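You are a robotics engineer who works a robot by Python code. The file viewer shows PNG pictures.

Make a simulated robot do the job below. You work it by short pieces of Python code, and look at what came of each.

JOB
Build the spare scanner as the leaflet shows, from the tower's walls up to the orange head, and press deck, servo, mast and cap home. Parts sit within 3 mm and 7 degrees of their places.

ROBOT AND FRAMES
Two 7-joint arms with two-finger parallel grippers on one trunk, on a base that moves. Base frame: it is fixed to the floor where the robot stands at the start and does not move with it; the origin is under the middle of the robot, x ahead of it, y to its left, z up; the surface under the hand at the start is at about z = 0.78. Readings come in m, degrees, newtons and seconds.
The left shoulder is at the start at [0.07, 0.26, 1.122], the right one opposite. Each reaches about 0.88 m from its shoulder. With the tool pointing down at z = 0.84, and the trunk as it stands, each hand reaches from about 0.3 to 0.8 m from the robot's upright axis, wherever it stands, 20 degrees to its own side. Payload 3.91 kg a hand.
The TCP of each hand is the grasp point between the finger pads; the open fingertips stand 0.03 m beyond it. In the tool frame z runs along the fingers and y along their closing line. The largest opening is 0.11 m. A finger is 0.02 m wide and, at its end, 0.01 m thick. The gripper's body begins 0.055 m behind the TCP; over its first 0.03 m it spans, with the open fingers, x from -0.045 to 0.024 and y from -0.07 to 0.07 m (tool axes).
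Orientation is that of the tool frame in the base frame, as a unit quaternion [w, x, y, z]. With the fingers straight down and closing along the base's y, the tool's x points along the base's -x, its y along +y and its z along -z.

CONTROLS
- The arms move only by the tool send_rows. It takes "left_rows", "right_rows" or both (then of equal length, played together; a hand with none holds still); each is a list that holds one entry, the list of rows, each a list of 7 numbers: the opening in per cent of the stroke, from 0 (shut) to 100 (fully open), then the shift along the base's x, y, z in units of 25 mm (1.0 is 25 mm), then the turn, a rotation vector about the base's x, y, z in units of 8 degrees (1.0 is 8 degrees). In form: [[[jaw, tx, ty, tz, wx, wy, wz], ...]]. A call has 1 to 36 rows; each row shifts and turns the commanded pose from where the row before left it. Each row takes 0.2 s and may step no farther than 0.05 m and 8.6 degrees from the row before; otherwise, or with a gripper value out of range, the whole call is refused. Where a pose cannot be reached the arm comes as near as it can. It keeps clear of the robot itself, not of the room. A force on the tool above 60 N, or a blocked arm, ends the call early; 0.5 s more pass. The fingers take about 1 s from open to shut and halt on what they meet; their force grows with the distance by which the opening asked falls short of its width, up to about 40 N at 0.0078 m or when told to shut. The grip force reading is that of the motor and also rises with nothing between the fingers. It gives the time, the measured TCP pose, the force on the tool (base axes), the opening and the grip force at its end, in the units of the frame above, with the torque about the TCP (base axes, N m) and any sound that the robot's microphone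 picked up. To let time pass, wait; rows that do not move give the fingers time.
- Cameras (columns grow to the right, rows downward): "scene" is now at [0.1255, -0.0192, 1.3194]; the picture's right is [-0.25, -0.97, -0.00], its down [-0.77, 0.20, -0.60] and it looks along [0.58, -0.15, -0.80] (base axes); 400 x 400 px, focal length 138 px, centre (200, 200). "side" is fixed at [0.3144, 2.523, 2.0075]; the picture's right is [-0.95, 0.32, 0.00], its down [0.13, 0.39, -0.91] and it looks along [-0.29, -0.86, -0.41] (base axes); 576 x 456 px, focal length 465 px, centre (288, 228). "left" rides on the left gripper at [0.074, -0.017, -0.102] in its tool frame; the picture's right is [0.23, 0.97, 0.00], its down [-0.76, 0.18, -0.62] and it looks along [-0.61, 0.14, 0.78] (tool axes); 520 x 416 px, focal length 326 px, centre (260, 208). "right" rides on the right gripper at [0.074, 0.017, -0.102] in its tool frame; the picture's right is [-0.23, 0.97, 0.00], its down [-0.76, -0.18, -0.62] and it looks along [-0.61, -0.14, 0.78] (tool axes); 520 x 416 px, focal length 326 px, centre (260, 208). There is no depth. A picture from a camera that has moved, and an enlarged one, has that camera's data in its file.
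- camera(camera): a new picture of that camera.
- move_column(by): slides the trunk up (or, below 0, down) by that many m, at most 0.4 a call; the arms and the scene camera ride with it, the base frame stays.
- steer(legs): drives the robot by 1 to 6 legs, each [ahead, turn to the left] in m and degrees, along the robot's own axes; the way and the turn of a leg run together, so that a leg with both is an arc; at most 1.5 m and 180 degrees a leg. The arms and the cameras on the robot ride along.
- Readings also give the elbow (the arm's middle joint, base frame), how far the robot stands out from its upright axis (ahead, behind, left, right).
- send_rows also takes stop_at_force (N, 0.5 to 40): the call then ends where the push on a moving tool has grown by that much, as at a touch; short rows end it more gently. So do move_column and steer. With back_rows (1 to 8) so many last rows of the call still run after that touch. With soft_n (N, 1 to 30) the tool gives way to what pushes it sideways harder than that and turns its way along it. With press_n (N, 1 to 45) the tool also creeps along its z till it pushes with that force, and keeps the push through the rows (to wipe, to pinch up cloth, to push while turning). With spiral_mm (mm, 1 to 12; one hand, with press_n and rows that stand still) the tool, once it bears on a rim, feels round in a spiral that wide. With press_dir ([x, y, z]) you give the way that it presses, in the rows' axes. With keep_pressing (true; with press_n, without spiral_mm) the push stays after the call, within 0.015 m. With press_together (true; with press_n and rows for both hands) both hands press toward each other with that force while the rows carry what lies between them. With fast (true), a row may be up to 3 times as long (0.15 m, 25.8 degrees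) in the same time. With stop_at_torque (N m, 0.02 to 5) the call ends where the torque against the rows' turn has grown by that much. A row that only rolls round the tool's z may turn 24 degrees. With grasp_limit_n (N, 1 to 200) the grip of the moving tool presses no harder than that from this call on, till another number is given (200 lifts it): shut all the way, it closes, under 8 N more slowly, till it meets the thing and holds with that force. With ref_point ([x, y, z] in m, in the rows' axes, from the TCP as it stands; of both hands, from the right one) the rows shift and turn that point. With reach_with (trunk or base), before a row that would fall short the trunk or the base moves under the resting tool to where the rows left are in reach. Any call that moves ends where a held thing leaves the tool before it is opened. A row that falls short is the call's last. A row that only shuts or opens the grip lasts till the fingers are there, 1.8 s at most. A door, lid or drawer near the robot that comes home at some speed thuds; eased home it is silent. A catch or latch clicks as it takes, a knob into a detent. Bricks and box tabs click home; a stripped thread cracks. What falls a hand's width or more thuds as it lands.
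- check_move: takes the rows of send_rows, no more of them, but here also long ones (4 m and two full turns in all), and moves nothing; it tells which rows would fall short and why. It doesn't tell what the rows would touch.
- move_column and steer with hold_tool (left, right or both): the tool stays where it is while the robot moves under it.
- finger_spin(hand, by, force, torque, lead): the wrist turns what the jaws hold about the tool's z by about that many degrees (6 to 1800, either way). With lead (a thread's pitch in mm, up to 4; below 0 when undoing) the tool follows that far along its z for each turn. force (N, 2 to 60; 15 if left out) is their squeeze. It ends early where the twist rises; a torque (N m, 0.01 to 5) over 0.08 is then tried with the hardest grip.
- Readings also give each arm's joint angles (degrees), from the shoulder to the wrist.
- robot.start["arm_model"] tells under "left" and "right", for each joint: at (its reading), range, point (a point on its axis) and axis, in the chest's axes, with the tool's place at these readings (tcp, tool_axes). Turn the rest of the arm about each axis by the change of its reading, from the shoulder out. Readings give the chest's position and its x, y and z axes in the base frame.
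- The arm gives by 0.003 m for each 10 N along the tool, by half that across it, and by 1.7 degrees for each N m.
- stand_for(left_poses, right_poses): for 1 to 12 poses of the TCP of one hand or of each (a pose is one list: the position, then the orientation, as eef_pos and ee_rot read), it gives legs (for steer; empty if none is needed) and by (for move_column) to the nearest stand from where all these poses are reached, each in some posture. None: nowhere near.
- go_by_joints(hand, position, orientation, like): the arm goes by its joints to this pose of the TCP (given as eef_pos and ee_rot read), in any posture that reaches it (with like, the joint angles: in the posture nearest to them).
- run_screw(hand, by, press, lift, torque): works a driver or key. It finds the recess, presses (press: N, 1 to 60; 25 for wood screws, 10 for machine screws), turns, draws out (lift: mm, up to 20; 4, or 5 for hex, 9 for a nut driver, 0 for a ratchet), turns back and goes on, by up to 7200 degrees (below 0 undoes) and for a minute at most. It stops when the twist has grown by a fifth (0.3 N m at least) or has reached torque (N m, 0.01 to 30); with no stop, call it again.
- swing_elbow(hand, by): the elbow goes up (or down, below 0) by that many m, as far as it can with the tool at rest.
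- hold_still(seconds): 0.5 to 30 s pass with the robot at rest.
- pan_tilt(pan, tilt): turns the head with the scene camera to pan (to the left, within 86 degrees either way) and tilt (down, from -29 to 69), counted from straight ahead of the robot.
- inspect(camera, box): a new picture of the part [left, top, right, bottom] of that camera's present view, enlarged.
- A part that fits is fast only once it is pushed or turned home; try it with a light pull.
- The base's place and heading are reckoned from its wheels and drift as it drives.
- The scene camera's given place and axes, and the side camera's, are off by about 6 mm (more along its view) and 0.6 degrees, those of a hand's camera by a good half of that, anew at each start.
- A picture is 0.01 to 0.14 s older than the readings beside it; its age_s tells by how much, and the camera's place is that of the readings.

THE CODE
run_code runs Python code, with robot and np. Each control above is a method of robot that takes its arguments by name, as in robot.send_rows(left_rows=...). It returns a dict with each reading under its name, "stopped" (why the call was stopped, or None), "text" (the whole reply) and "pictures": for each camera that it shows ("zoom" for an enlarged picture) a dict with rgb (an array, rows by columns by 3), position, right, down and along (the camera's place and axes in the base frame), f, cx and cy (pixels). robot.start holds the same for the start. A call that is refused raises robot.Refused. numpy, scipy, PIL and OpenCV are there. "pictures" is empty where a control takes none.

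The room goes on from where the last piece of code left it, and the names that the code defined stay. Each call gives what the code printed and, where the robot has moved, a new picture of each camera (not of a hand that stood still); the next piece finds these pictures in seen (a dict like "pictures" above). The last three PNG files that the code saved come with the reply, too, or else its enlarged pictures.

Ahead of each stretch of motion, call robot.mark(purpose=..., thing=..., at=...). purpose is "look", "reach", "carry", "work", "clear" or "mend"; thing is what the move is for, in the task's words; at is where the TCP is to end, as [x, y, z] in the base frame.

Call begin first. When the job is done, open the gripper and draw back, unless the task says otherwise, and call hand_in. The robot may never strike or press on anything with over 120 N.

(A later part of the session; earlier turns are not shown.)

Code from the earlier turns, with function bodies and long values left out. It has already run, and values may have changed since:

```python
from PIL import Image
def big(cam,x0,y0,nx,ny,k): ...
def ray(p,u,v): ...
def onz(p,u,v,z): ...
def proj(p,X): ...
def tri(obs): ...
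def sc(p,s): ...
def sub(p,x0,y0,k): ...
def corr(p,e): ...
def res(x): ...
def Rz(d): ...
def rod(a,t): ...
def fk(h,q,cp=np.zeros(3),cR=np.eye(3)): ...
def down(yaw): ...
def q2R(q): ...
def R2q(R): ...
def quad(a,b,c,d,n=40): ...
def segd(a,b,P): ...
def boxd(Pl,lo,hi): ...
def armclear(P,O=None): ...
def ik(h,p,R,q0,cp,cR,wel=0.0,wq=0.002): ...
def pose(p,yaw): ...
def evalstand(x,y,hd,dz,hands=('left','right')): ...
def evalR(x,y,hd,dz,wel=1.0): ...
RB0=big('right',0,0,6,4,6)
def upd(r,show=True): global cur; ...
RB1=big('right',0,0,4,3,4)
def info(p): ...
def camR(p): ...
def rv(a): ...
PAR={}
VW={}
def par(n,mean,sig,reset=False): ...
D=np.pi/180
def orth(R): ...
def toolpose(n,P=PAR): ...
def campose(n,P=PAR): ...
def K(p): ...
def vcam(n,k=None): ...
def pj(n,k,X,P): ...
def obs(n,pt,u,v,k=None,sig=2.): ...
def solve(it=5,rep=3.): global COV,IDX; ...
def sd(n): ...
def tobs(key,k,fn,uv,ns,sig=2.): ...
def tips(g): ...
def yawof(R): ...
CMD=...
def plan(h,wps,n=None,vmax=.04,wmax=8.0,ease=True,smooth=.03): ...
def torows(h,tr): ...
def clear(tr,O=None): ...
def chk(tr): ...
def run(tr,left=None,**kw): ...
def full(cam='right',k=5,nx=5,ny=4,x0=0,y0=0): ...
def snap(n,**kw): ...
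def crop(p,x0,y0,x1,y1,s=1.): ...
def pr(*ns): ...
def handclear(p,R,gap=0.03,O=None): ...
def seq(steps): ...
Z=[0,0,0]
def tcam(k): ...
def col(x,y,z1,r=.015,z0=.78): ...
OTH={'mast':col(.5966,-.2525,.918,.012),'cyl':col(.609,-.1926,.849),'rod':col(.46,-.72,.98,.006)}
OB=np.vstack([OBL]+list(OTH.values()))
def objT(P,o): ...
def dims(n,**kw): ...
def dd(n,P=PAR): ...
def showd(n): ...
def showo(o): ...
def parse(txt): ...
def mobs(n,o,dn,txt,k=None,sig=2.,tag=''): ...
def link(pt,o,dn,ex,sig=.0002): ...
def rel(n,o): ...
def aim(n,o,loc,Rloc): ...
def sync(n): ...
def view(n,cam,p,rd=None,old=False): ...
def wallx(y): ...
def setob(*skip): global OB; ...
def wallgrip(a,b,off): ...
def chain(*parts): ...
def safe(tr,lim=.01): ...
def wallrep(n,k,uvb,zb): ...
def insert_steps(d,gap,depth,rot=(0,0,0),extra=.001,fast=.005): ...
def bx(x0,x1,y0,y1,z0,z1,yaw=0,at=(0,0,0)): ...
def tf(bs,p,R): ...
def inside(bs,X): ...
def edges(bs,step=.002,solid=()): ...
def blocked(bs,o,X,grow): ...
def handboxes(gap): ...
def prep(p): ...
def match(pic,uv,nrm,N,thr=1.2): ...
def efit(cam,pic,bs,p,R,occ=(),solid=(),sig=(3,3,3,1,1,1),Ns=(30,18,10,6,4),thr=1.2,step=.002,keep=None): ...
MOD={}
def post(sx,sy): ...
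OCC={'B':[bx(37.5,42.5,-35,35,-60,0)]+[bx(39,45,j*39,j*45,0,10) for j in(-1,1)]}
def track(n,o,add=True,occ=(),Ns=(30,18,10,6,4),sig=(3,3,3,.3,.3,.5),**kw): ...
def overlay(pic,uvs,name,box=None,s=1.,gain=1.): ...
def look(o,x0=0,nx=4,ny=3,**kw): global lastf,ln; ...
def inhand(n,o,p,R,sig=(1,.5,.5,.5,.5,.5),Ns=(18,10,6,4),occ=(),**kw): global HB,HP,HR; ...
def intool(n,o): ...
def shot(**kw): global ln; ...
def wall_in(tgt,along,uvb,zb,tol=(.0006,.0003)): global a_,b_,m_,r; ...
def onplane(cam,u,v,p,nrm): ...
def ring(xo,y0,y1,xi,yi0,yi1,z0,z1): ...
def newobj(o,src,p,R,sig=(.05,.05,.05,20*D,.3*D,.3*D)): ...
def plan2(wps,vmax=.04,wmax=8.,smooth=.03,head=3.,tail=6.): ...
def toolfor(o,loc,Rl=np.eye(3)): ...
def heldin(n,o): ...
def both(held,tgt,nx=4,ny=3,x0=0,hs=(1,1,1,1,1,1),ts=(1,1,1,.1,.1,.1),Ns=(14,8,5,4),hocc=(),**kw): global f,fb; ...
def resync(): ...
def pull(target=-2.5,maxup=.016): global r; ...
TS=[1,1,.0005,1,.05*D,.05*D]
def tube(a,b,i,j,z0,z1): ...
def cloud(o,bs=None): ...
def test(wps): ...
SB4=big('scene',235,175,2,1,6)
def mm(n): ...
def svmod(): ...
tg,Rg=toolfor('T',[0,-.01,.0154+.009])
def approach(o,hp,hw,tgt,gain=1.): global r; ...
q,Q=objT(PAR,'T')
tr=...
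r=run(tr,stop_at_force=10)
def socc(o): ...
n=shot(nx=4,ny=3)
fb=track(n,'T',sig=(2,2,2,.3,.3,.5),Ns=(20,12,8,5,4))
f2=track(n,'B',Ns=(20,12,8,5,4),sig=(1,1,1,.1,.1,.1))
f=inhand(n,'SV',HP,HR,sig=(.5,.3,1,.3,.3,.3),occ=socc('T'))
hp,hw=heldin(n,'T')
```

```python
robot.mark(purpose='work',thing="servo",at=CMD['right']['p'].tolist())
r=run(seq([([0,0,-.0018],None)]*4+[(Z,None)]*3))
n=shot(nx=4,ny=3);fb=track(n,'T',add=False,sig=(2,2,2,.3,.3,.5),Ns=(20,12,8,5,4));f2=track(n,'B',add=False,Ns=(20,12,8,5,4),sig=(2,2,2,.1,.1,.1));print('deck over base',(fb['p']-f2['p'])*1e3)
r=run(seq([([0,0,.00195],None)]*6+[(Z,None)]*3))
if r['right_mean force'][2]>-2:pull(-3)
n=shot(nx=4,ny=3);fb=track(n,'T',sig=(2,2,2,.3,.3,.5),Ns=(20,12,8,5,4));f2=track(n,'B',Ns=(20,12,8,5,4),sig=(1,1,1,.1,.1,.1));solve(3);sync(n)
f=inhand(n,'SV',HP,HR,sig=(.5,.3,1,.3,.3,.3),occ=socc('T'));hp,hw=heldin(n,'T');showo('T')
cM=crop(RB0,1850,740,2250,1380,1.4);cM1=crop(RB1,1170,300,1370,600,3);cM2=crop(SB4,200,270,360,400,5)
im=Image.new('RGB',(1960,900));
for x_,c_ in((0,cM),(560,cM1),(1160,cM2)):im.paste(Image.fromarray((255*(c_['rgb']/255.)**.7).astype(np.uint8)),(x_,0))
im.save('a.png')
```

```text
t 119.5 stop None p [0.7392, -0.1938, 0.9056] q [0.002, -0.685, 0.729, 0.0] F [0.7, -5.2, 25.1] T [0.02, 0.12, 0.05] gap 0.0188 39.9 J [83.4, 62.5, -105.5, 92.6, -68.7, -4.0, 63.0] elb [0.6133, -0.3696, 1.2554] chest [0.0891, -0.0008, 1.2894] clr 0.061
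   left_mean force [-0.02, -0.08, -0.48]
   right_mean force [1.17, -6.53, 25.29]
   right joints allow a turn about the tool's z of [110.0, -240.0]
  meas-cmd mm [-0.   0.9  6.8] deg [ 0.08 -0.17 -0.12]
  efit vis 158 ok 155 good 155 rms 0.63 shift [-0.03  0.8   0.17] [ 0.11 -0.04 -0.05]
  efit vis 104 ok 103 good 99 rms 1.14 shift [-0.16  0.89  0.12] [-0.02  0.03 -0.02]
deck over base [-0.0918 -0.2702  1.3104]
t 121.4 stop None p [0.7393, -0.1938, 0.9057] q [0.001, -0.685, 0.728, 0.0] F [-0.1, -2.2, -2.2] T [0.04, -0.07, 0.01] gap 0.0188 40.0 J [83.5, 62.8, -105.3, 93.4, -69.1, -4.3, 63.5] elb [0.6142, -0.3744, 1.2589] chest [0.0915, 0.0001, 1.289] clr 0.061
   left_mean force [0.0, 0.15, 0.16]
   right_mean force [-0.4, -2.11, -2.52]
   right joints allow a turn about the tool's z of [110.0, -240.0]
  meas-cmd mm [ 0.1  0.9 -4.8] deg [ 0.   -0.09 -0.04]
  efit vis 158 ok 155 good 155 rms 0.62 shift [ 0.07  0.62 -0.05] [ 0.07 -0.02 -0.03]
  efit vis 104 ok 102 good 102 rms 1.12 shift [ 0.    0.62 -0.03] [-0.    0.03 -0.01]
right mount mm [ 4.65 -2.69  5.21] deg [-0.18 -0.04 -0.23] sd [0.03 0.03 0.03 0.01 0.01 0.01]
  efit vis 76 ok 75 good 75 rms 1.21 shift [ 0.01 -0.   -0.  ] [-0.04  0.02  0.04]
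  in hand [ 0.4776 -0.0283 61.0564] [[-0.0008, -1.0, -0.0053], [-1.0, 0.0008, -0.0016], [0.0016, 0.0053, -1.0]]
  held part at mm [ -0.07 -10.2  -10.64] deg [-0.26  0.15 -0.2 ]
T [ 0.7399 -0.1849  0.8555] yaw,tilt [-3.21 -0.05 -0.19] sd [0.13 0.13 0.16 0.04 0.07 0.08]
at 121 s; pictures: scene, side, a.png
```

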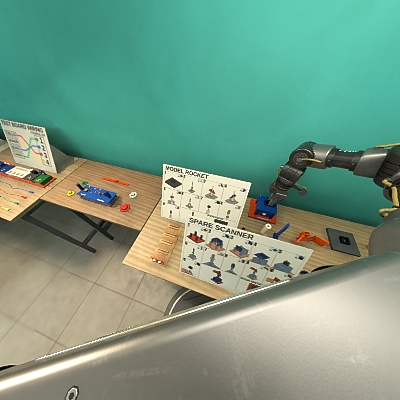

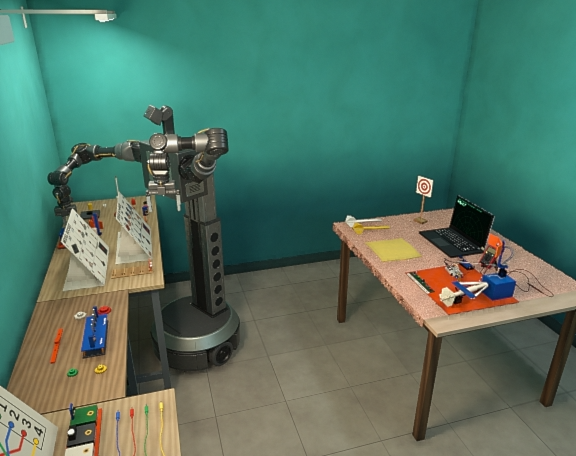

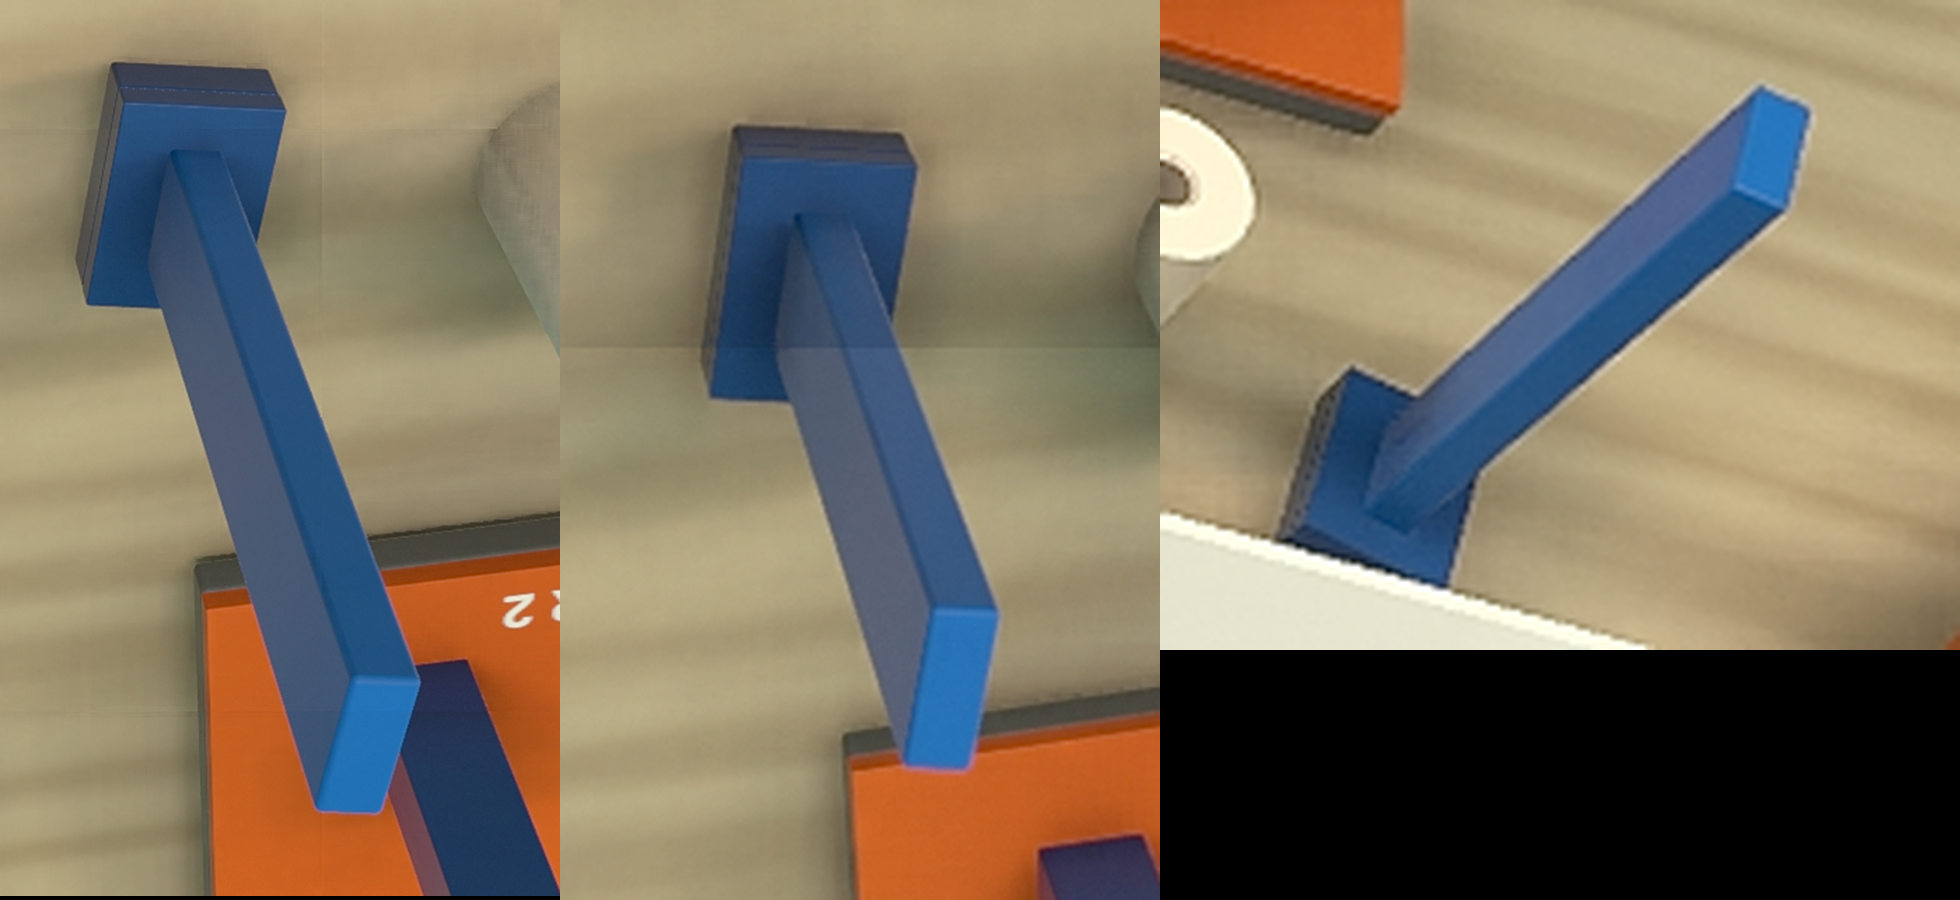

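```python
par('MS',[.597,-.253,.779,-106*D,0,0],TS);dims('dM',A=(12,2),B=(18,2),t=(14,3),a=(4,.5),b=(10,.5),h=(139,5),o=(0,2))
mobs('r0','MS','dM','A,o-B,t:123,101;-A,o-B,t:287,110;A,o+B,t:86,304;A,o-B,0:111,62;-A,o-B,0:269,69;A,o+B,0:76,263;a,-b,t:171,150;-a,-b,t:221,153;a,-b,h:353,677;-a,-b,h:420,680;-a,b,h:381,815;a,b,h:316,811',K(cM))
mobs('r1','MS','dM','A,o-B,t:183,156;-A,o-B,t:358,165;A,o+B,t:150,397;A,o-B,0:172,125;-A,o-B,0:345,133;a,-b,h:372,607;-a,-b,h:439,610;-a,b,h:412,771;a,b,h:345,767',K(cM1),3)
mobs('s4','MS','dM','-a,b,h:601,86;a,b,h:652,109;a,-b,h:625,209;-a,-b,h:574,185;-A,o+B,t:192,367;-A,o-B,t:142,523',K(cM2),4)
solve();showo('MS');showd('dM')
def msmod():
    d=mm('dM');MOD['MS']=[bx(-d['A'],d['A'],d['o']-d['B'],d['o']+d['B'],0,d['t']),bx(-d['a'],d['a'],-d['b'],d['b'],d['t'],d['h'])]
msmod()
SVat=np.array([-.0001,-.01015,-.01063]);MOD['T']=MOD['DK']+tf(MOD['SV'],SVat,np.eye(3));OCC['B']+=tf(MOD['SV'],SVat,np.eye(3));OTH['tower']=cloud('T')
HELD=None;HB=[];setob('tower','mast')
c=CMD['right']['p'];qm,Qm=objT(PAR,'MS');hM=dd('dM')['h'];g=qm+[0,0,hM+.033+.008]
rel_=seq([(Z,.034)])
tr=chain(lambda:rel_,lambda:plan2([(c+[0,0,.06],None,None),([.67,-.22,1.0],down(35),None),(g+[0,0,.035],Qm@down(90),.028),(g,None,None)],tail=4))
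if safe(tr):
    robot.mark(purpose='clear',thing="servo",at=c.tolist());run(tr[:1])
    robot.mark(purpose='reach',thing="mast",at=(qm+[0,0,hM]).tolist());r=run(tr[1:])
    n=look('MS',nx=5,sig=(3,3,1,.1,.1,1));print(rel(n,'MS'));overlay(VW[n]['pic'],[lastf[0]['uv']],'a.png',(0,0,2600,1248),.6,1.3)
```

```text
right mount mm [ 4.65 -2.69  5.21] deg [-0.18 -0.04 -0.23] sd [0.03 0.03 0.03 0.01 0.01 0.01]
MS [ 0.5977 -0.2527  0.7791] yaw,tilt [-105.25    0.     -0.01] sd [0.44 0.32 0.48 0.28 0.04 0.05]
dM {'A': (11.96, 0.11), 'B': (16.88, 0.13), 't': (13.01, 0.41), 'a': (3.77, 0.08), 'b': (9.82, 0.11), 'h': (139.0, 0.48), 'o': (-0.23, 0.25)}
20 rows {'fing': (0.081, [0.74, -0.19, 0.91]), 'body': (0.044, [0.74, -0.19, 0.94]), 'cam': (0.058, [0.6, -0.25, 0.96])} right hand would fall short: row 17, 18 (row 17: joint 5, 7 at its end (1 is at the shoulder); short by 0.01 m and 7.0 degrees; the last pose is in reach with the trunk moved by 0.05 m; with reach_with the robot looks for a place from which the rows are in reach)
at 121 s; pictures: scene, side
```

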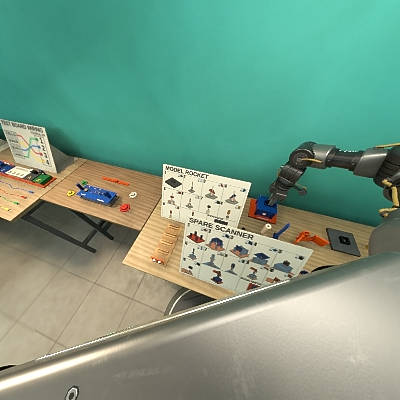

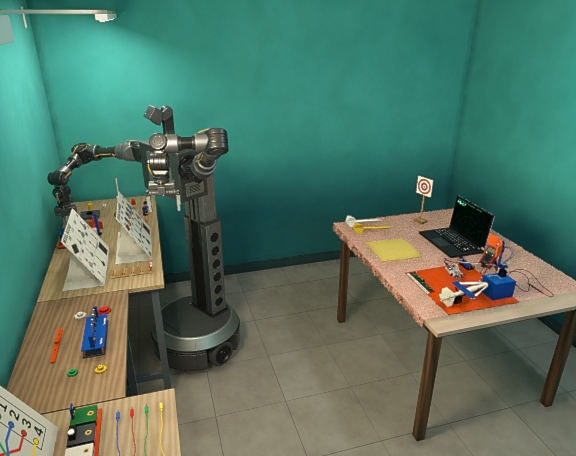

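```python
newobj('MS2','MS',qm,Qm@Rz(180),(.001,.001,.0004,.5*D,.05*D,.05*D))
MOD['MS2']=MOD['MS']=[bx(-11.9,11.9,-16.9,16.9,0,13),bx(-3.9,3.9,-9.9,9.9,13,139)]
qm,Qm=objT(PAR,'MS2')
tr=chain(lambda:rel_,lambda:plan2([(c+[0,0,.06],None,None),([.67,-.22,.985],down(125),None),(g+[0,0,.022],Qm@down(90),.028),(g,None,None)],tail=4))
if safe(tr):
    robot.mark(purpose='clear',thing="servo",at=c.tolist());run(tr[:1])
    robot.mark(purpose='reach',thing="mast",at=(qm+[0,0,hM]).tolist());r=run(tr[1:])
    n=look('MS2',nx=5,sig=(3,3,1,.1,.1,1));print(rel(n,'MS2'));overlay(VW[n]['pic'],[lastf[0]['uv']],'a.png',(0,0,2600,1248),.6,1.3)
```

```text
16 rows {'fing': (0.081, [0.74, -0.19, 0.91]), 'body': (0.044, [0.74, -0.19, 0.94]), 'cam': (0.109, [0.72, -0.2, 0.97])} every row is in reach
t 122.2 stop None p [0.7401, -0.193, 0.9071] q [0.001, -0.685, 0.728, 0.0] F [0.2, 0.2, 0.1] T [0.0, 0.01, -0.03] gap 0.0338 0.0 J [83.6, 62.7, -105.2, 93.3, -69.2, -4.1, 63.5] elb [0.6135, -0.3725, 1.2589] chest [0.0912, 0.0005, 1.2891] clr 0.061
   left_mean force [0.13, 0.03, 0.05]
   right_mean force [-0.11, -0.66, -0.95]
   right joints allow a turn about the tool's z of [110.0, -240.0]
  meas-cmd mm [0.9 1.6 1.2] deg [ 0.08  0.05 -0.03]
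t 125.6 stop None p [0.5969, -0.252, 0.9617] q [0.001, 0.991, -0.133, 0.0] F [0.6, 0.3, -0.1] T [-0.02, -0.03, 0.02] gap 0.0296 0.0 J [96.6, 81.4, -113.3, 130.2, -76.5, -10.0, 2.5] elb [0.544, -0.4679, 1.2879] chest [0.0912, 0.0005, 1.2891] clr 0.119
   right joints allow a turn about the tool's z of [170.0, -170.0]
  meas-cmd mm [-0.8  0.7  2.6] deg [-0.11  0.03 -0.04]
  efit vis 196 ok 195 good 195 rms 1.07 shift [-0.74  0.07  0.46] [-0.01 -0.04 -0.51]
right mount mm [ 4.65 -2.69  5.21] deg [-0.18 -0.04 -0.23] sd [0.03 0.03 0.03 0.01 0.01 0.01]
  view r43 reading error mm [-0.24  0.03  0.23]
(array([ 0.0013, -0.0005,  0.1821]), array([[ 0.0079, -1.    , -0.0023],
       [-1.    , -0.0079,  0.001 ],
       [-0.001 ,  0.0023, -1.    ]]))
at 126 s; pictures: scene, right, side, a.png
```

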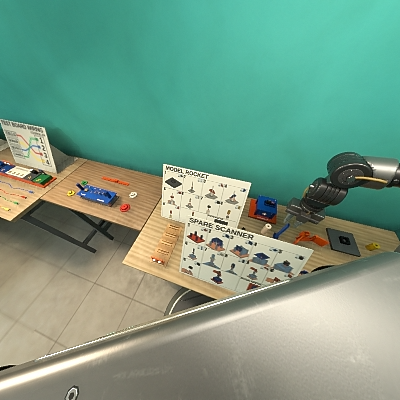

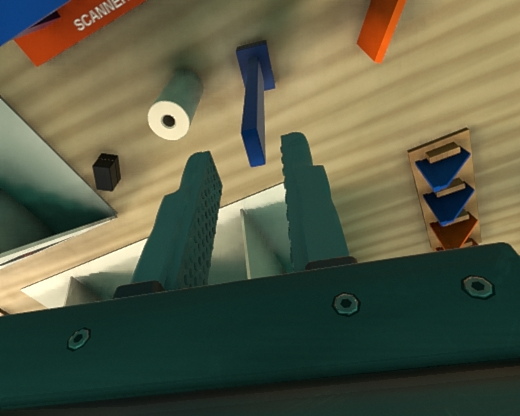

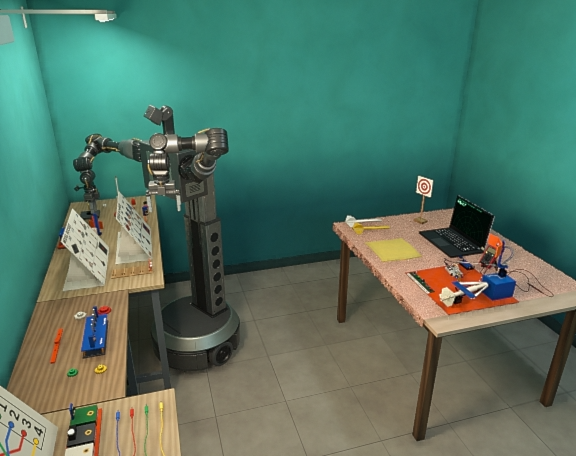

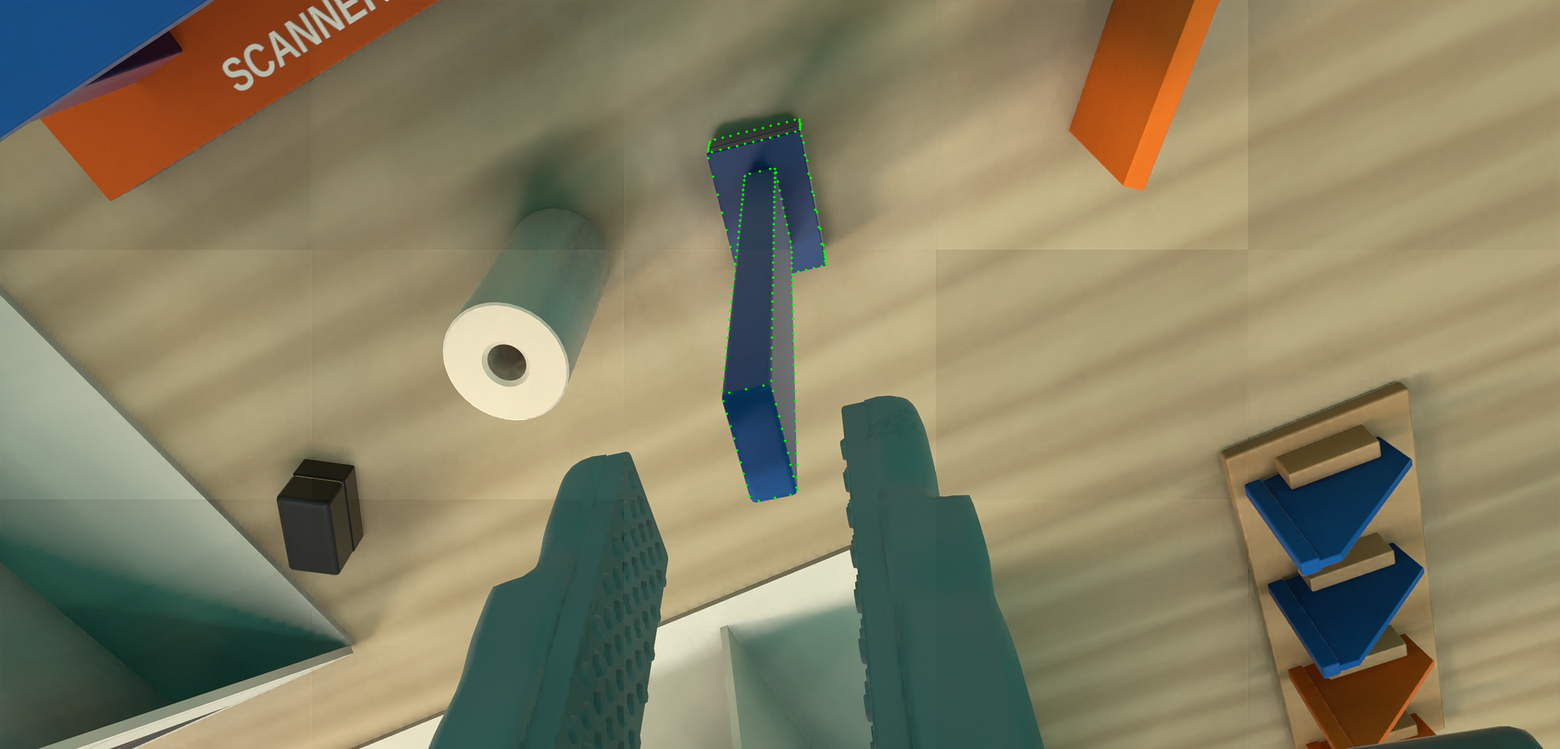

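```python
def grasp(o,loc,Rl,gapopen,gapnear,thing,hsig=(1,1,1,.4,.4,1),tsig=(3,3,1,.1,.1,1),nx=4):
    global r,f
    p,R=aim(ln,o,loc,Rl)
    robot.mark(purpose='reach',thing=thing,at=p.tolist());r=run(plan2([(p,R,gapopen)],tail=6))
    n=look(o,nx=nx,sig=tsig,Ns=(24,14,8,5,4));t_,Q_=rel(n,o);print('  tcp in part',t_*1e3)
    p0,R0=intool(n,o);e=(p0+R0@np.array(loc))[1]
    if abs(e)>.003 or len(lastf[0]['X'])<.7*len(lastf[0]['uv']):print('off',e);return False
    d=CMD['right']['R']@[0,e,0]
    r=run(seq([(d,(gapopen+gapnear)/2),(Z,gapnear),(Z,0)]))
    n=shot(nx=nx,ny=3);f=inhand(n,o,p0-[0,e,0],R0,sig=hsig,Ns=(24,14,8,5,4));sync(n);return True
grasp('MS2',[0,0,.137],down(90),.024,.014,'mast')
overlay(VW[ln]['pic'],[f['uv']],'a.png',(950,150,1550,1248),.7,1.4)
c=CMD['right']['p'];HELD=([-.018,-.013,0],[.018,.013,HP[2]]);setob('mast')
KEY=SVat+[0,dd('dS')['c'],dd('dS')['k']];print(KEY)
tg,Rg=toolfor('T',KEY+[0,0,.009])
tr=plan2([(c+[.005,-.003,.05],None,None),([.655,-.275,1.04],down(140),None),([.70,-.245,1.075],down(110),None),(tg+[0,0,.025],Rg,None),(tg,None,None)]);safe(tr)
```

```text
shift mm [ -0.87  -1.14 -45.13] turn [ 0.11 -0.09 -0.45]
t 127.1 stop None p [0.597, -0.2532, 0.9149] q [0.002, 0.991, -0.137, -0.001] F [-0.1, -0.4, -1.1] T [0.01, 0.01, 0.01] gap 0.026 0.0 J [91.7, 79.1, -119.7, 125.3, -66.6, -15.4, -1.5] elb [0.5492, -0.4612, 1.2763] chest [0.0927, 0.0001, 1.2899] clr 0.112
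   right joints allow a turn about the tool's z of [170.0, -170.0]
  meas-cmd mm [ 0.1 -0.6 -1.3] deg [-0.21  0.18  0.  ]
  efit vis 195 ok 194 good 190 rms 1.05 shift [-0.44 -0.89  0.15] [-0.03 -0.03 -0.28]
right mount mm [ 4.65 -2.69  5.21] deg [-0.18 -0.04 -0.23] sd [0.03 0.03 0.03 0.01 0.01 0.01]
  view r44 reading error mm [-0.37 -0.44  0.02]
  tcp in part [ -0.0251  -1.2467 135.6876]
t 128.2 stop None p [0.5972, -0.2531, 0.9146] q [0.002, 0.99, -0.138, -0.001] F [0.7, -0.2, 0.0] T [0.04, 0.0, 0.0] gap 0.0071 39.4 J [91.6, 79.1, -119.7, 125.2, -66.5, -15.4, -1.5] elb [0.5499, -0.4603, 1.2769] chest [0.0927, 0.0001, 1.2899] clr 0.112
   left_mean force [-0.11, 0.11, -0.19]
   right_mean force [-0.05, 0.05, 0.13]
   right joints allow a turn about the tool's z of [170.0, -170.0]
  meas-cmd mm [-0.6  0.2 -0.2] deg [-0.06 -0.03 -0.13]
  efit vis 132 ok 131 good 128 rms 1.15 shift [-0.18  0.    0.06] [ 0.01 -0.02 -0.2 ]
  in hand [ -0.9878  -0.45   135.7461] [[-0.001, -1.0, -0.0028], [-1.0, 0.001, 0.0035], [-0.0035, 0.0028, -1.0]]
[-0.0001 -0.      0.0361]
16 rows {'fing': (0.05, [0.6, -0.25, 0.92]), 'body': (0.044, [0.74, -0.19, 1.05]), 'cam': (0.106, [0.69, -0.25, 1.06]), 'held': (0.009, [0.74, -0.19, 1.04])} every row is in reach
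at 128 s; pictures: scene, right, side, a.png
```

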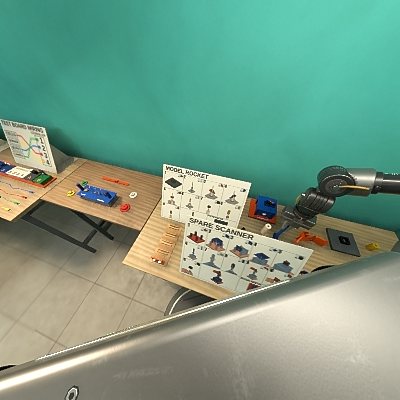

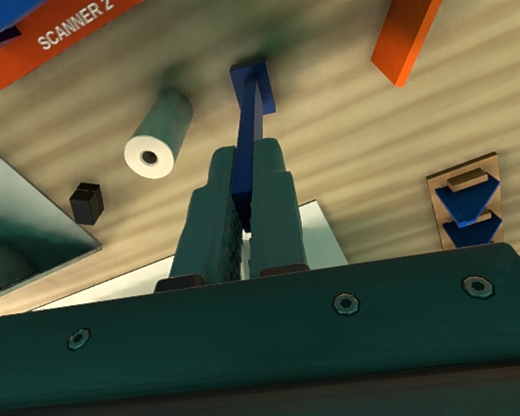

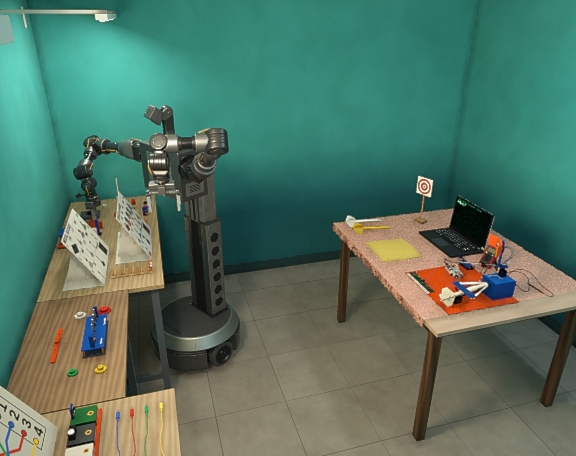

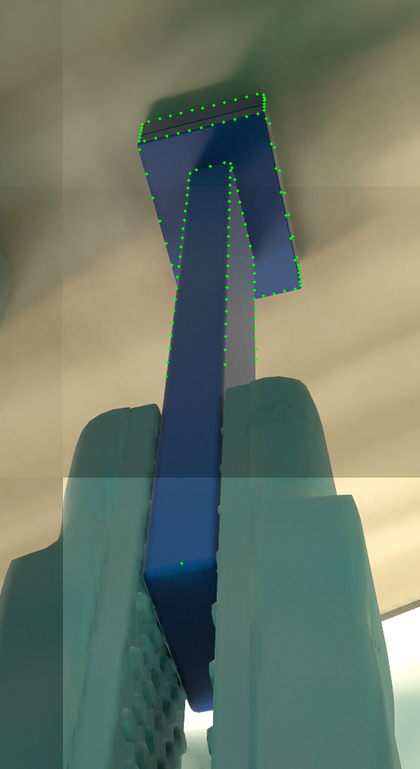

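```python
def heldclear(tr):return [round(float(boxd((OB-t[0])@t[1],*HELD)),3) for t in tr]
hc=heldclear(tr);print(hc)
if min(hc[:-3])>.02:
    robot.mark(purpose='carry',thing="mast",at=tg.tolist());r=run(tr)
    hp,hw=both('MS2','T',hs=(1,.5,.5,.3,.3,.5),ts=(2,2,2,.3,.3,.5),Ns=(20,12,8,5,4))
    if np.abs(hp-KEY)[:2].max()<.004:
        approach('T',hp,hw,KEY+[0,0,.002],gain=.9)
        hp,hw=both('MS2','T',hs=(.3,.3,.2,.1,.1,.2),ts=(2,2,2,.3,.3,.5))
    overlay(VW[ln]['pic'],[f['uv'],fb['uv']],'a.png',(800,0,1700,800),1,1.4)
```

```text
[0.035, 0.036, 0.036, 0.042, 0.053, 0.059, 0.061, 0.065, 0.062, 0.055, 0.042, 0.037, 0.03, 0.02, 0.012, 0.009]
t 131.9 stop None p [0.7376, -0.1856, 1.0367] q [0.002, -0.689, 0.725, 0.0] F [0.1, 0.3, 0.1] T [-0.01, 0.0, -0.01] gap 0.007 40.0 J [118.1, 60.9, -129.9, 102.9, -72.4, 9.6, 71.6] elb [0.6039, -0.3739, 1.3656] chest [0.0921, 0.0006, 1.2884] clr 0.071
   right joints allow a turn about the tool's z of [100.0, -240.0]
  meas-cmd mm [-1.6  0.5  0.4] deg [ 0.03 -0.16  0.35]
  efit vis 132 ok 132 good 132 rms 0.92 shift [-0.13  0.21 -0.02] [-0.11 -0.02 -0.07]
  in hand [ -1.1144  -0.2446 135.7271] [[-0.0023, -1.0, -0.0025], [-1.0, 0.0023, 0.0015], [-0.0015, 0.0025, -1.0]]
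  efit vis 236 ok 234 good 227 rms 1.04 shift [-0.59  0.32 -0.09] [-0.13  0.09  0.03]
right mount mm [ 4.65 -2.69  5.21] deg [-0.18 -0.04 -0.23] sd [0.03 0.03 0.03 0.01 0.01 0.01]
  held part at mm [-0.85 -0.09 45.65] deg [ 0.14 -0.07  0.42]
t 132.7 stop None p [0.739, -0.1863, 1.0288] q [0.002, -0.686, 0.727, 0.0] F [0.0, 0.1, 0.1] T [0.01, 0.01, 0.03] gap 0.007 40.0 J [116.9, 60.7, -129.9, 102.4, -71.4, 9.0, 71.9] elb [0.6077, -0.373, 1.3657] chest [0.0921, 0.0007, 1.2883] clr 0.070
   right joints allow a turn about the tool's z of [100.0, -240.0]
  meas-cmd mm [-0.  -0.2 -0.5] deg [ 0.06 -0.06 -0.07]
  efit vis 132 ok 132 good 132 rms 0.91 shift [0.05 0.04 0.  ] [-0.01 -0.   -0.01]
  in hand [ -1.065   -0.2086 135.7293] [[-0.0024, -1.0, -0.0025], [-1.0, 0.0024, 0.0014], [-0.0014, 0.0025, -1.0]]
  efit vis 235 ok 233 good 228 rms 1.04 shift [-0.1   0.25  0.35] [-0.1   0.08  0.06]
right mount mm [ 4.65 -2.69  5.21] deg [-0.18 -0.04 -0.23] sd [0.03 0.03 0.03 0.01 0.01 0.01]
  held part at mm [ 0.45  0.38 37.73] deg [ 0.18 -0.07 -0.03]
at 133 s; pictures: scene, right, side, a.png
```

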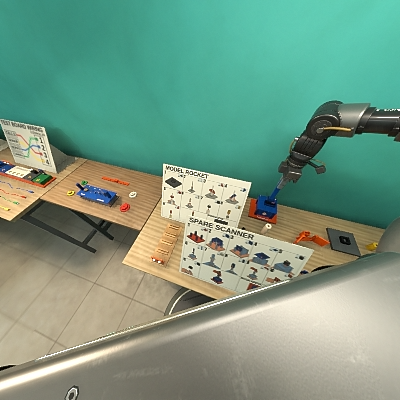

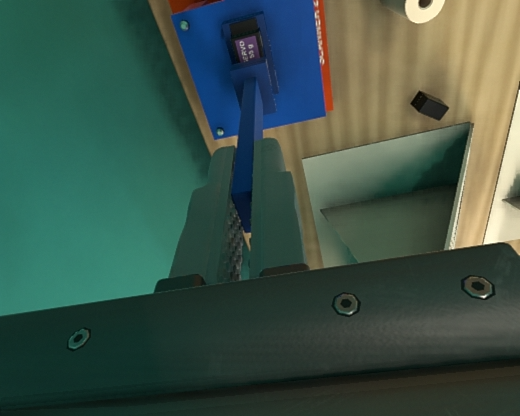

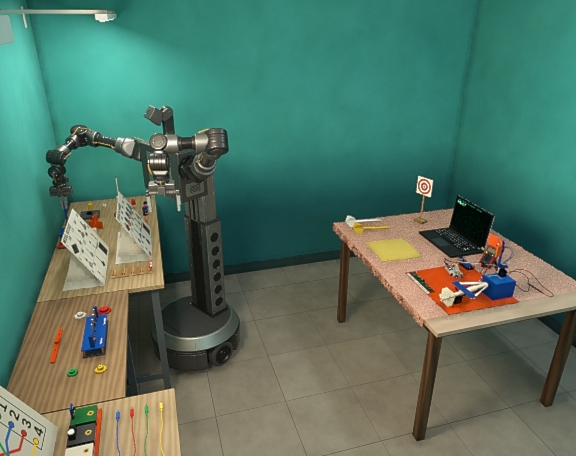

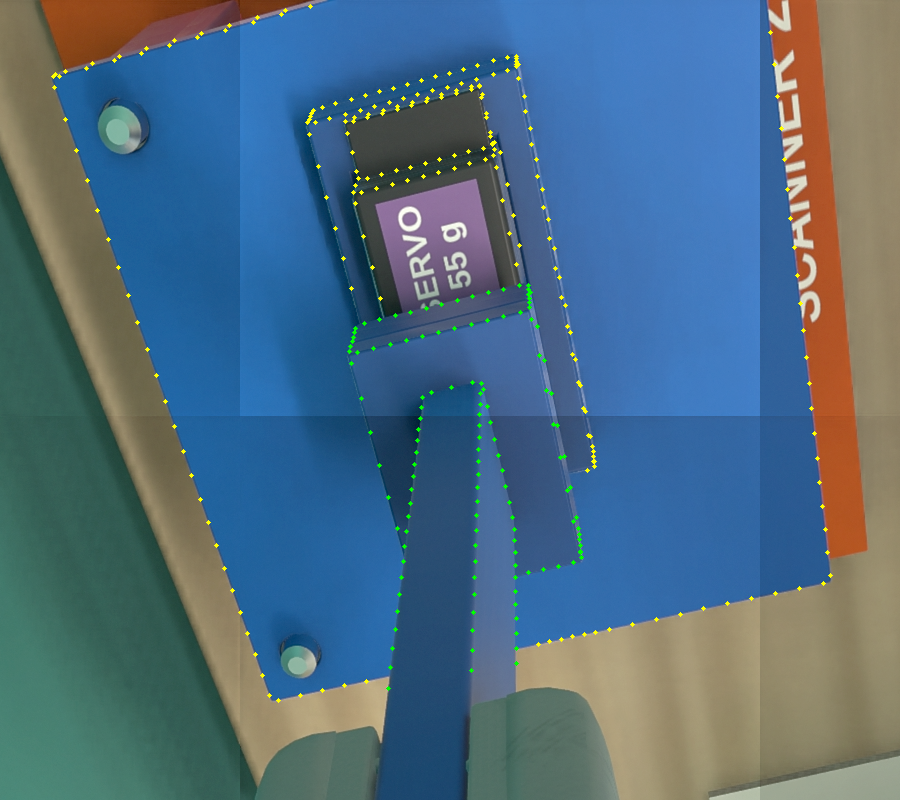

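```python
q,Q=objT(PAR,'T')
tr=seq([(Q@[-.00045,-.0003,-.0003],None),([0,0,-.0005],None)]+[([0,0,-.001],None)]*3+[([0,0,-.0015],None)]*6)
robot.mark(purpose='carry',thing="mast",at=(tr[-1][0]+[0,0,.003]).tolist());r=run(tr,stop_at_force=9)
hp,hw=both('MS2','T',hs=(.5,.3,.5,.3,.3,.2),ts=(2,2,2,.3,.3,.5))
overlay(VW[ln]['pic'],[f['uv'],fb['uv']],'a.png',(800,0,1700,800),.6,1.4)
```

```text
t 135.7 stop stopped in row 11 (right hand): the force on the tool changed by as much as was asked; the commanded pose now lies on the row's line, as far along as the tool got p [0.7404, -0.1854, 1.0203] q [0.002, -0.686, 0.728, 0.0] F [0.6, -1.4, 0.1] T [-0.01, -0.02, -0.01] gap 0.007 40.2 J [115.4, 60.7, -129.7, 102.1, -70.6, 8.2, 71.8] elb [0.6085, -0.3695, 1.3581] chest [0.0918, 0.0006, 1.2883] clr 0.070
   right joints allow a turn about the tool's z of [100.0, -240.0]
   heard snap
   stopped in row 11 (right hand) the force on the tool changed by as much as was asked; the commanded pose now lies on the row's line, as far along as the tool got
  meas-cmd mm [1.3 0.9 4.1] deg [-0.06 -0.   -0.04]
  STOPPED, command reset
  efit vis 132 ok 131 good 131 rms 0.86 shift [ 0.04  0.06 -0.  ] [-0.02  0.    0.01]
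  in hand [ -1.0235  -0.1467 135.7273] [[-0.0023, -1.0, -0.0025], [-1.0, 0.0023, 0.001], [-0.001, 0.0025, -1.0]]
  efit vis 230 ok 229 good 217 rms 1.00 shift [0.8  0.36 0.06] [-0.13  0.09 -0.05]
right mount mm [ 4.65 -2.69  5.21] deg [-0.18 -0.04 -0.23] sd [0.03 0.03 0.03 0.01 0.01 0.01]
  held part at mm [ 0.08  0.07 28.43] deg [ 0.09 -0.01 -0.09]
at 136 s; pictures: scene, right, side, a.png
```

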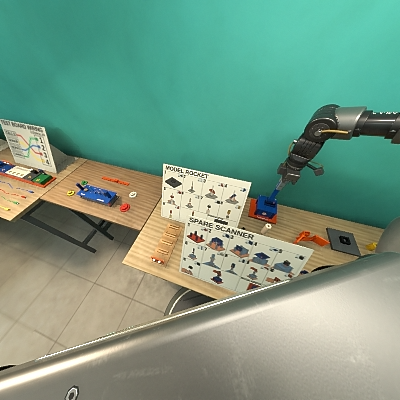

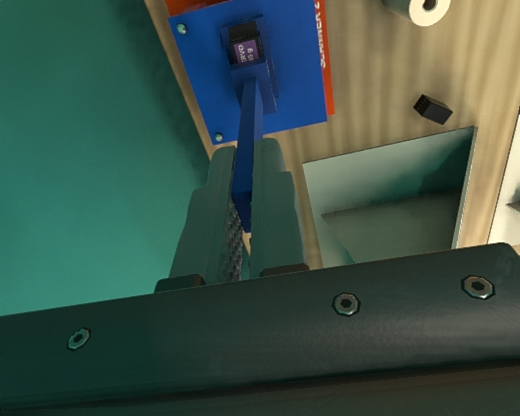

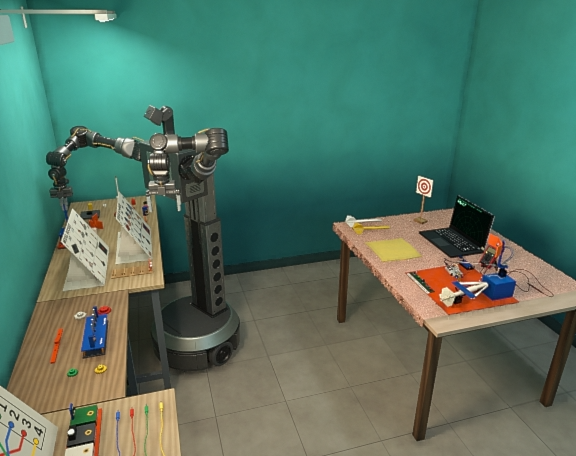

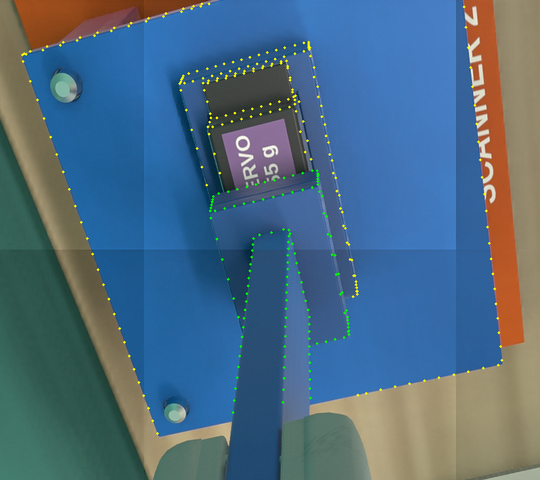

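```python
robot.mark(purpose='work',thing="mast",at=CMD['right']['p'].tolist())
r=run(seq([([0,0,-.0018],None)]*4+[(Z,None)]*3))
r=run(seq([([0,0,.0018],None)]*5+[(Z,None)]*3))
if r['right_mean force'][2]>-1.8:pull(-2.8)
hp,hw=both('MS2','T',hs=(.5,.3,.5,.3,.3,.2),ts=(2,2,2,.3,.3,.5));MSat=hp.copy()
def Ry(d):return rv([0,d*D,0])
TM=tf(MOD['MS2'],MSat,np.eye(3));MOD['T']=MOD['DK']+tf(MOD['SV'],SVat,np.eye(3))+TM;OCC['B']+=TM
del OTH['mast'];OTH['tower']=cloud('T');OTH['yellow']=col(.665,-.703,.82);OTH['motor']=col(.4716,-.6984,.86,.02)
OTH['gray']=np.array([[x,y,.805] for x in np.linspace(.58,.72,10) for y in np.linspace(-.66,-.52,10)])
HELD=None;HB=[];setob('tower')
c=CMD['right']['p'];qs,Qs=objT(PAR,'SP');RlS=down(90)@Ry(35);locS=np.array([0,0,.007])-RlS@[-.004,0,.0305];g=qs+Qs@locS+[0,0,.03];print(g)
rel_=seq([(Z,.034)])
tr=chain(lambda:rel_,lambda:plan2([(c+[0,0,.055],None,None),([.735,-.28,1.07],None,None),([.68,-.5,.96],down(88)@Ry(15),None),(g+[0,0,.05],Qs@RlS,.038),(g,None,None)],tail=4,smooth=.02))
print([round(handclear(t[0],t[1],t[2]*.0011,OTH['tower'])['fing'],3) for t in tr]);safe(tr)
Image.new('RGB',(8,8)).save('a.png')
```

```text
t 137.1 stop None p [0.7403, -0.1853, 1.0203] q [0.002, -0.686, 0.727, -0.001] F [1.5, -1.0, 16.0] T [-0.12, 0.11, 0.01] gap 0.007 40.5 J [115.1, 60.7, -129.6, 101.7, -70.5, 8.1, 71.5] elb [0.6111, -0.3664, 1.3597] chest [0.0896, -0.0005, 1.2872] clr 0.071
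   left_mean force [0.19, -0.26, 0.38]
   right_mean force [1.58, -1.18, 16.32]
   right joints allow a turn about the tool's z of [100.0, -240.0]
  meas-cmd mm [0.8 0.7 7.8] deg [-0.04 -0.14  0.09]
t 138.8 stop None p [0.7407, -0.1857, 1.0202] q [0.002, -0.686, 0.727, 0.001] F [-0.6, -0.1, -4.7] T [0.03, 0.02, 0.0] gap 0.007 39.8 J [115.3, 60.9, -129.3, 102.1, -70.8, 8.2, 71.7] elb [0.6079, -0.3721, 1.3551] chest [0.0926, -0.0003, 1.2866] clr 0.069
   left_mean force [-0.06, 0.11, -0.12]
   right_mean force [-0.22, 1.1, -4.8]
   right joints allow a turn about the tool's z of [100.0, -240.0]
  meas-cmd mm [ 1.2  0.3 -1.3] deg [0.12 0.02 0.09]
  efit vis 132 ok 131 good 131 rms 0.89 shift [ 0.    0.06 -0.01] [-0.02 -0.02  0.01]
  in hand [ -1.0232  -0.0883 135.7203] [[-0.0021, -1.0, -0.0022], [-1.0, 0.0021, 0.0007], [-0.0007, 0.0022, -1.0]]
  efit vis 229 ok 227 good 224 rms 1.14 shift [0.86 0.44 0.65] [-0.09  0.03  0.06]
right mount mm [ 4.65 -2.69  5.21] deg [-0.18 -0.04 -0.23] sd [0.03 0.03 0.03 0.01 0.01 0.01]
  held part at mm [ 0.07 -0.02 28.53] deg [ 0.25  0.06 -0.06]
[ 0.574  -0.7113  0.8433]
[np.float64(0.0), np.float64(0.0), np.float64(0.0), np.float64(0.021), np.float64(0.043), np.float64(0.078), np.float64(0.112), np.float64(0.146), np.float64(0.177), np.float64(0.206), np.float64(0.232), np.float64(0.259), np.float64(0.289), np.float64(0.318), np.float64(0.343), np.float64(0.369), np.float64(0.397), np.float64(0.426), np.float64(0.449), np.float64(0.449), np.float64(0.447), np.float64(0.447)]
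22 rows {'fing': (0.042, [0.57, -0.71, 0.84]), 'body': (0.027, [0.57, -0.71, 0.84]), 'cam': (0.057, [0.57, -0.71, 0.84])} right hand would fall short: row 9, 10, 11, 12, 13, 14, 15, 16, 17, 18, 19 (row 9: joint 3, 5 at its end (1 is at the shoulder); short by 0.029 m and 2.0 degrees; another posture of the arm reaches the last pose; with reach_with the robot looks for a place from which the rows are in reach)
at 139 s; pictures: scene, side, a.png
```

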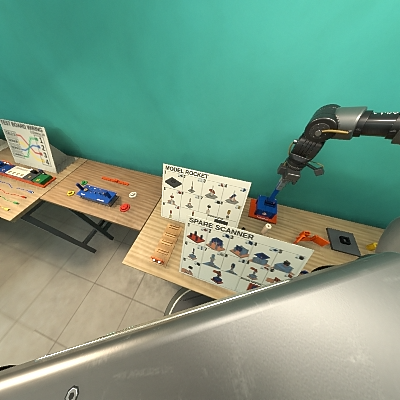

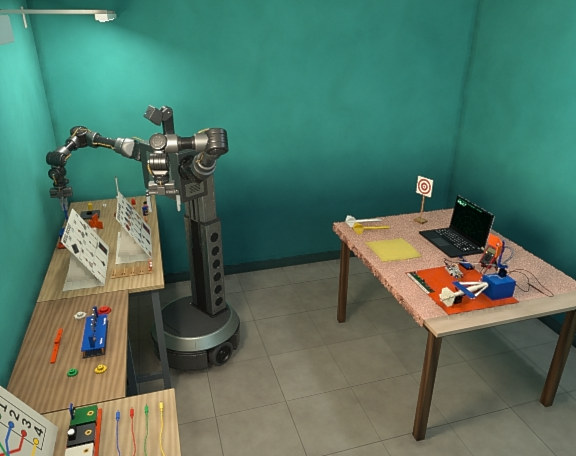

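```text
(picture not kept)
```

```python
def path_sp(al,z1,z2,a1,a2,x2=.64):
    Rl=down(90)@Ry(al);loc=np.array([0,0,.007])-Rl@[-.004,0,.0305];g=qs+Qs@loc+[0,0,.03]
    return chain(lambda:rel_,lambda:plan2([(c+[-.004,-.08,.005],None,None),([.73,-.36,z1],None,None),([.69,-.5,z2],down(88)@Ry(a1),None),([x2,-.62,.885],down(88)@Ry(a2),None),(g+[0,0,.03],Qs@Rl,.038),(g,None,None)],tail=4,smooth=.02))
for a in[(35,.95,.9,5,20),(35,.95,.9,15,30),(35,.92,.88,0,15),(30,.95,.9,5,20)]:
    tr=path_sp(*a);print(a,len(tr),robot.check_move(right_rows=torows('right',tr+[(tr[-1][0]-[0,0,.03],)+tr[-1][1:]]))['text'][:250])
```

```text
(35, 0.95, 0.9, 5, 20) 20 every row is in reach
(35, 0.95, 0.9, 15, 30) 20 every row is in reach
(35, 0.92, 0.88, 0, 15) 21 every row is in reach
(30, 0.95, 0.9, 5, 20) 20 every row is in reach
at 139 s; pictures: scene, side
```

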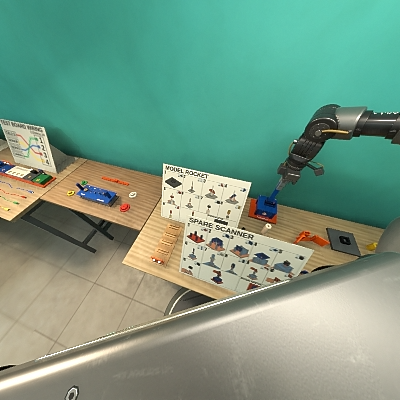

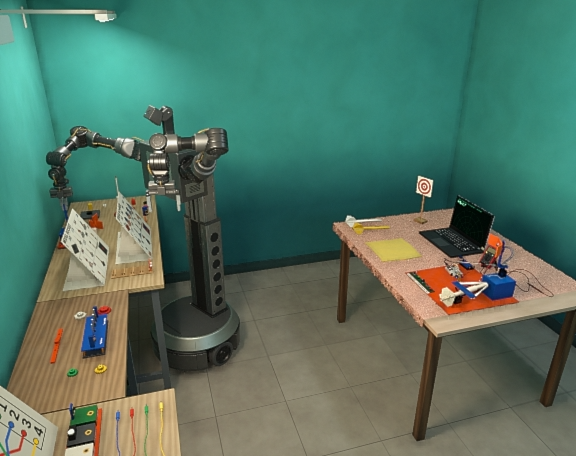

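```python
rel_=seq([(Z,.04)]);tr=path_sp(35,.95,.9,8,22)
print([round(handclear(t[0],t[1],t[2]*.0011,OTH['tower'])['body'],3).item() for t in tr[:10]])
if safe(tr):
    robot.mark(purpose='clear',thing="mast",at=c.tolist());run(tr[:1])
    robot.mark(purpose='reach',thing="white spacer",at=(qs+Qs@locS).tolist());r=run(tr[1:])
    n=shot(nx=4,ny=3);cv_=crop(VW[n]['pic'],900,300,1700,1100,1.3);overlay(cv_,[pj(n,K(cv_),cloud('SP'),PAR)],'a.png')
```

```text
[0.052, 0.052, 0.054, 0.057, 0.062, 0.079, 0.109, 0.142, 0.174, 0.2]
20 rows {'fing': (0.035, [0.59, -0.69, 0.88]), 'body': (0.027, [0.57, -0.71, 0.84]), 'cam': (0.057, [0.57, -0.71, 0.84])} every row is in reach
t 140.4 stop None p [0.7406, -0.1857, 1.02] q [0.002, -0.686, 0.727, 0.0] F [0.3, 0.3, 0.0] T [0.01, -0.03, 0.02] gap 0.0403 0.2 J [115.2, 60.9, -129.3, 102.1, -70.7, 8.1, 71.7] elb [0.6079, -0.3721, 1.3551] chest [0.092, 0.001, 1.2872] clr 0.070
   left_mean force [0.08, 0.18, -0.07]
   right_mean force [0.04, 0.1, -0.65]
   right joints allow a turn about the tool's z of [100.0, -240.0]
  meas-cmd mm [0.9 0.6 0.2] deg [-0.07 -0.12  0.05]
t 144.6 stop None p [0.5745, -0.7111, 0.8451] q [-0.216, -0.664, 0.684, -0.212] F [-0.4, 0.0, -1.0] T [0.03, 0.0, -0.01] gap 0.0403 0.0 J [62.3, 92.7, -130.2, 73.0, -36.4, -15.8, 22.5] elb [0.4679, -0.5207, 1.2698] chest [0.0918, 0.0009, 1.2872] clr 0.072
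   right joints allow a turn about the tool's z of [150.0, -190.0]
  meas-cmd mm [0.5 0.2 1.8] deg [-0.23 -0.18 -0.12]
at 145 s; pictures: scene, right, side, a.png
```

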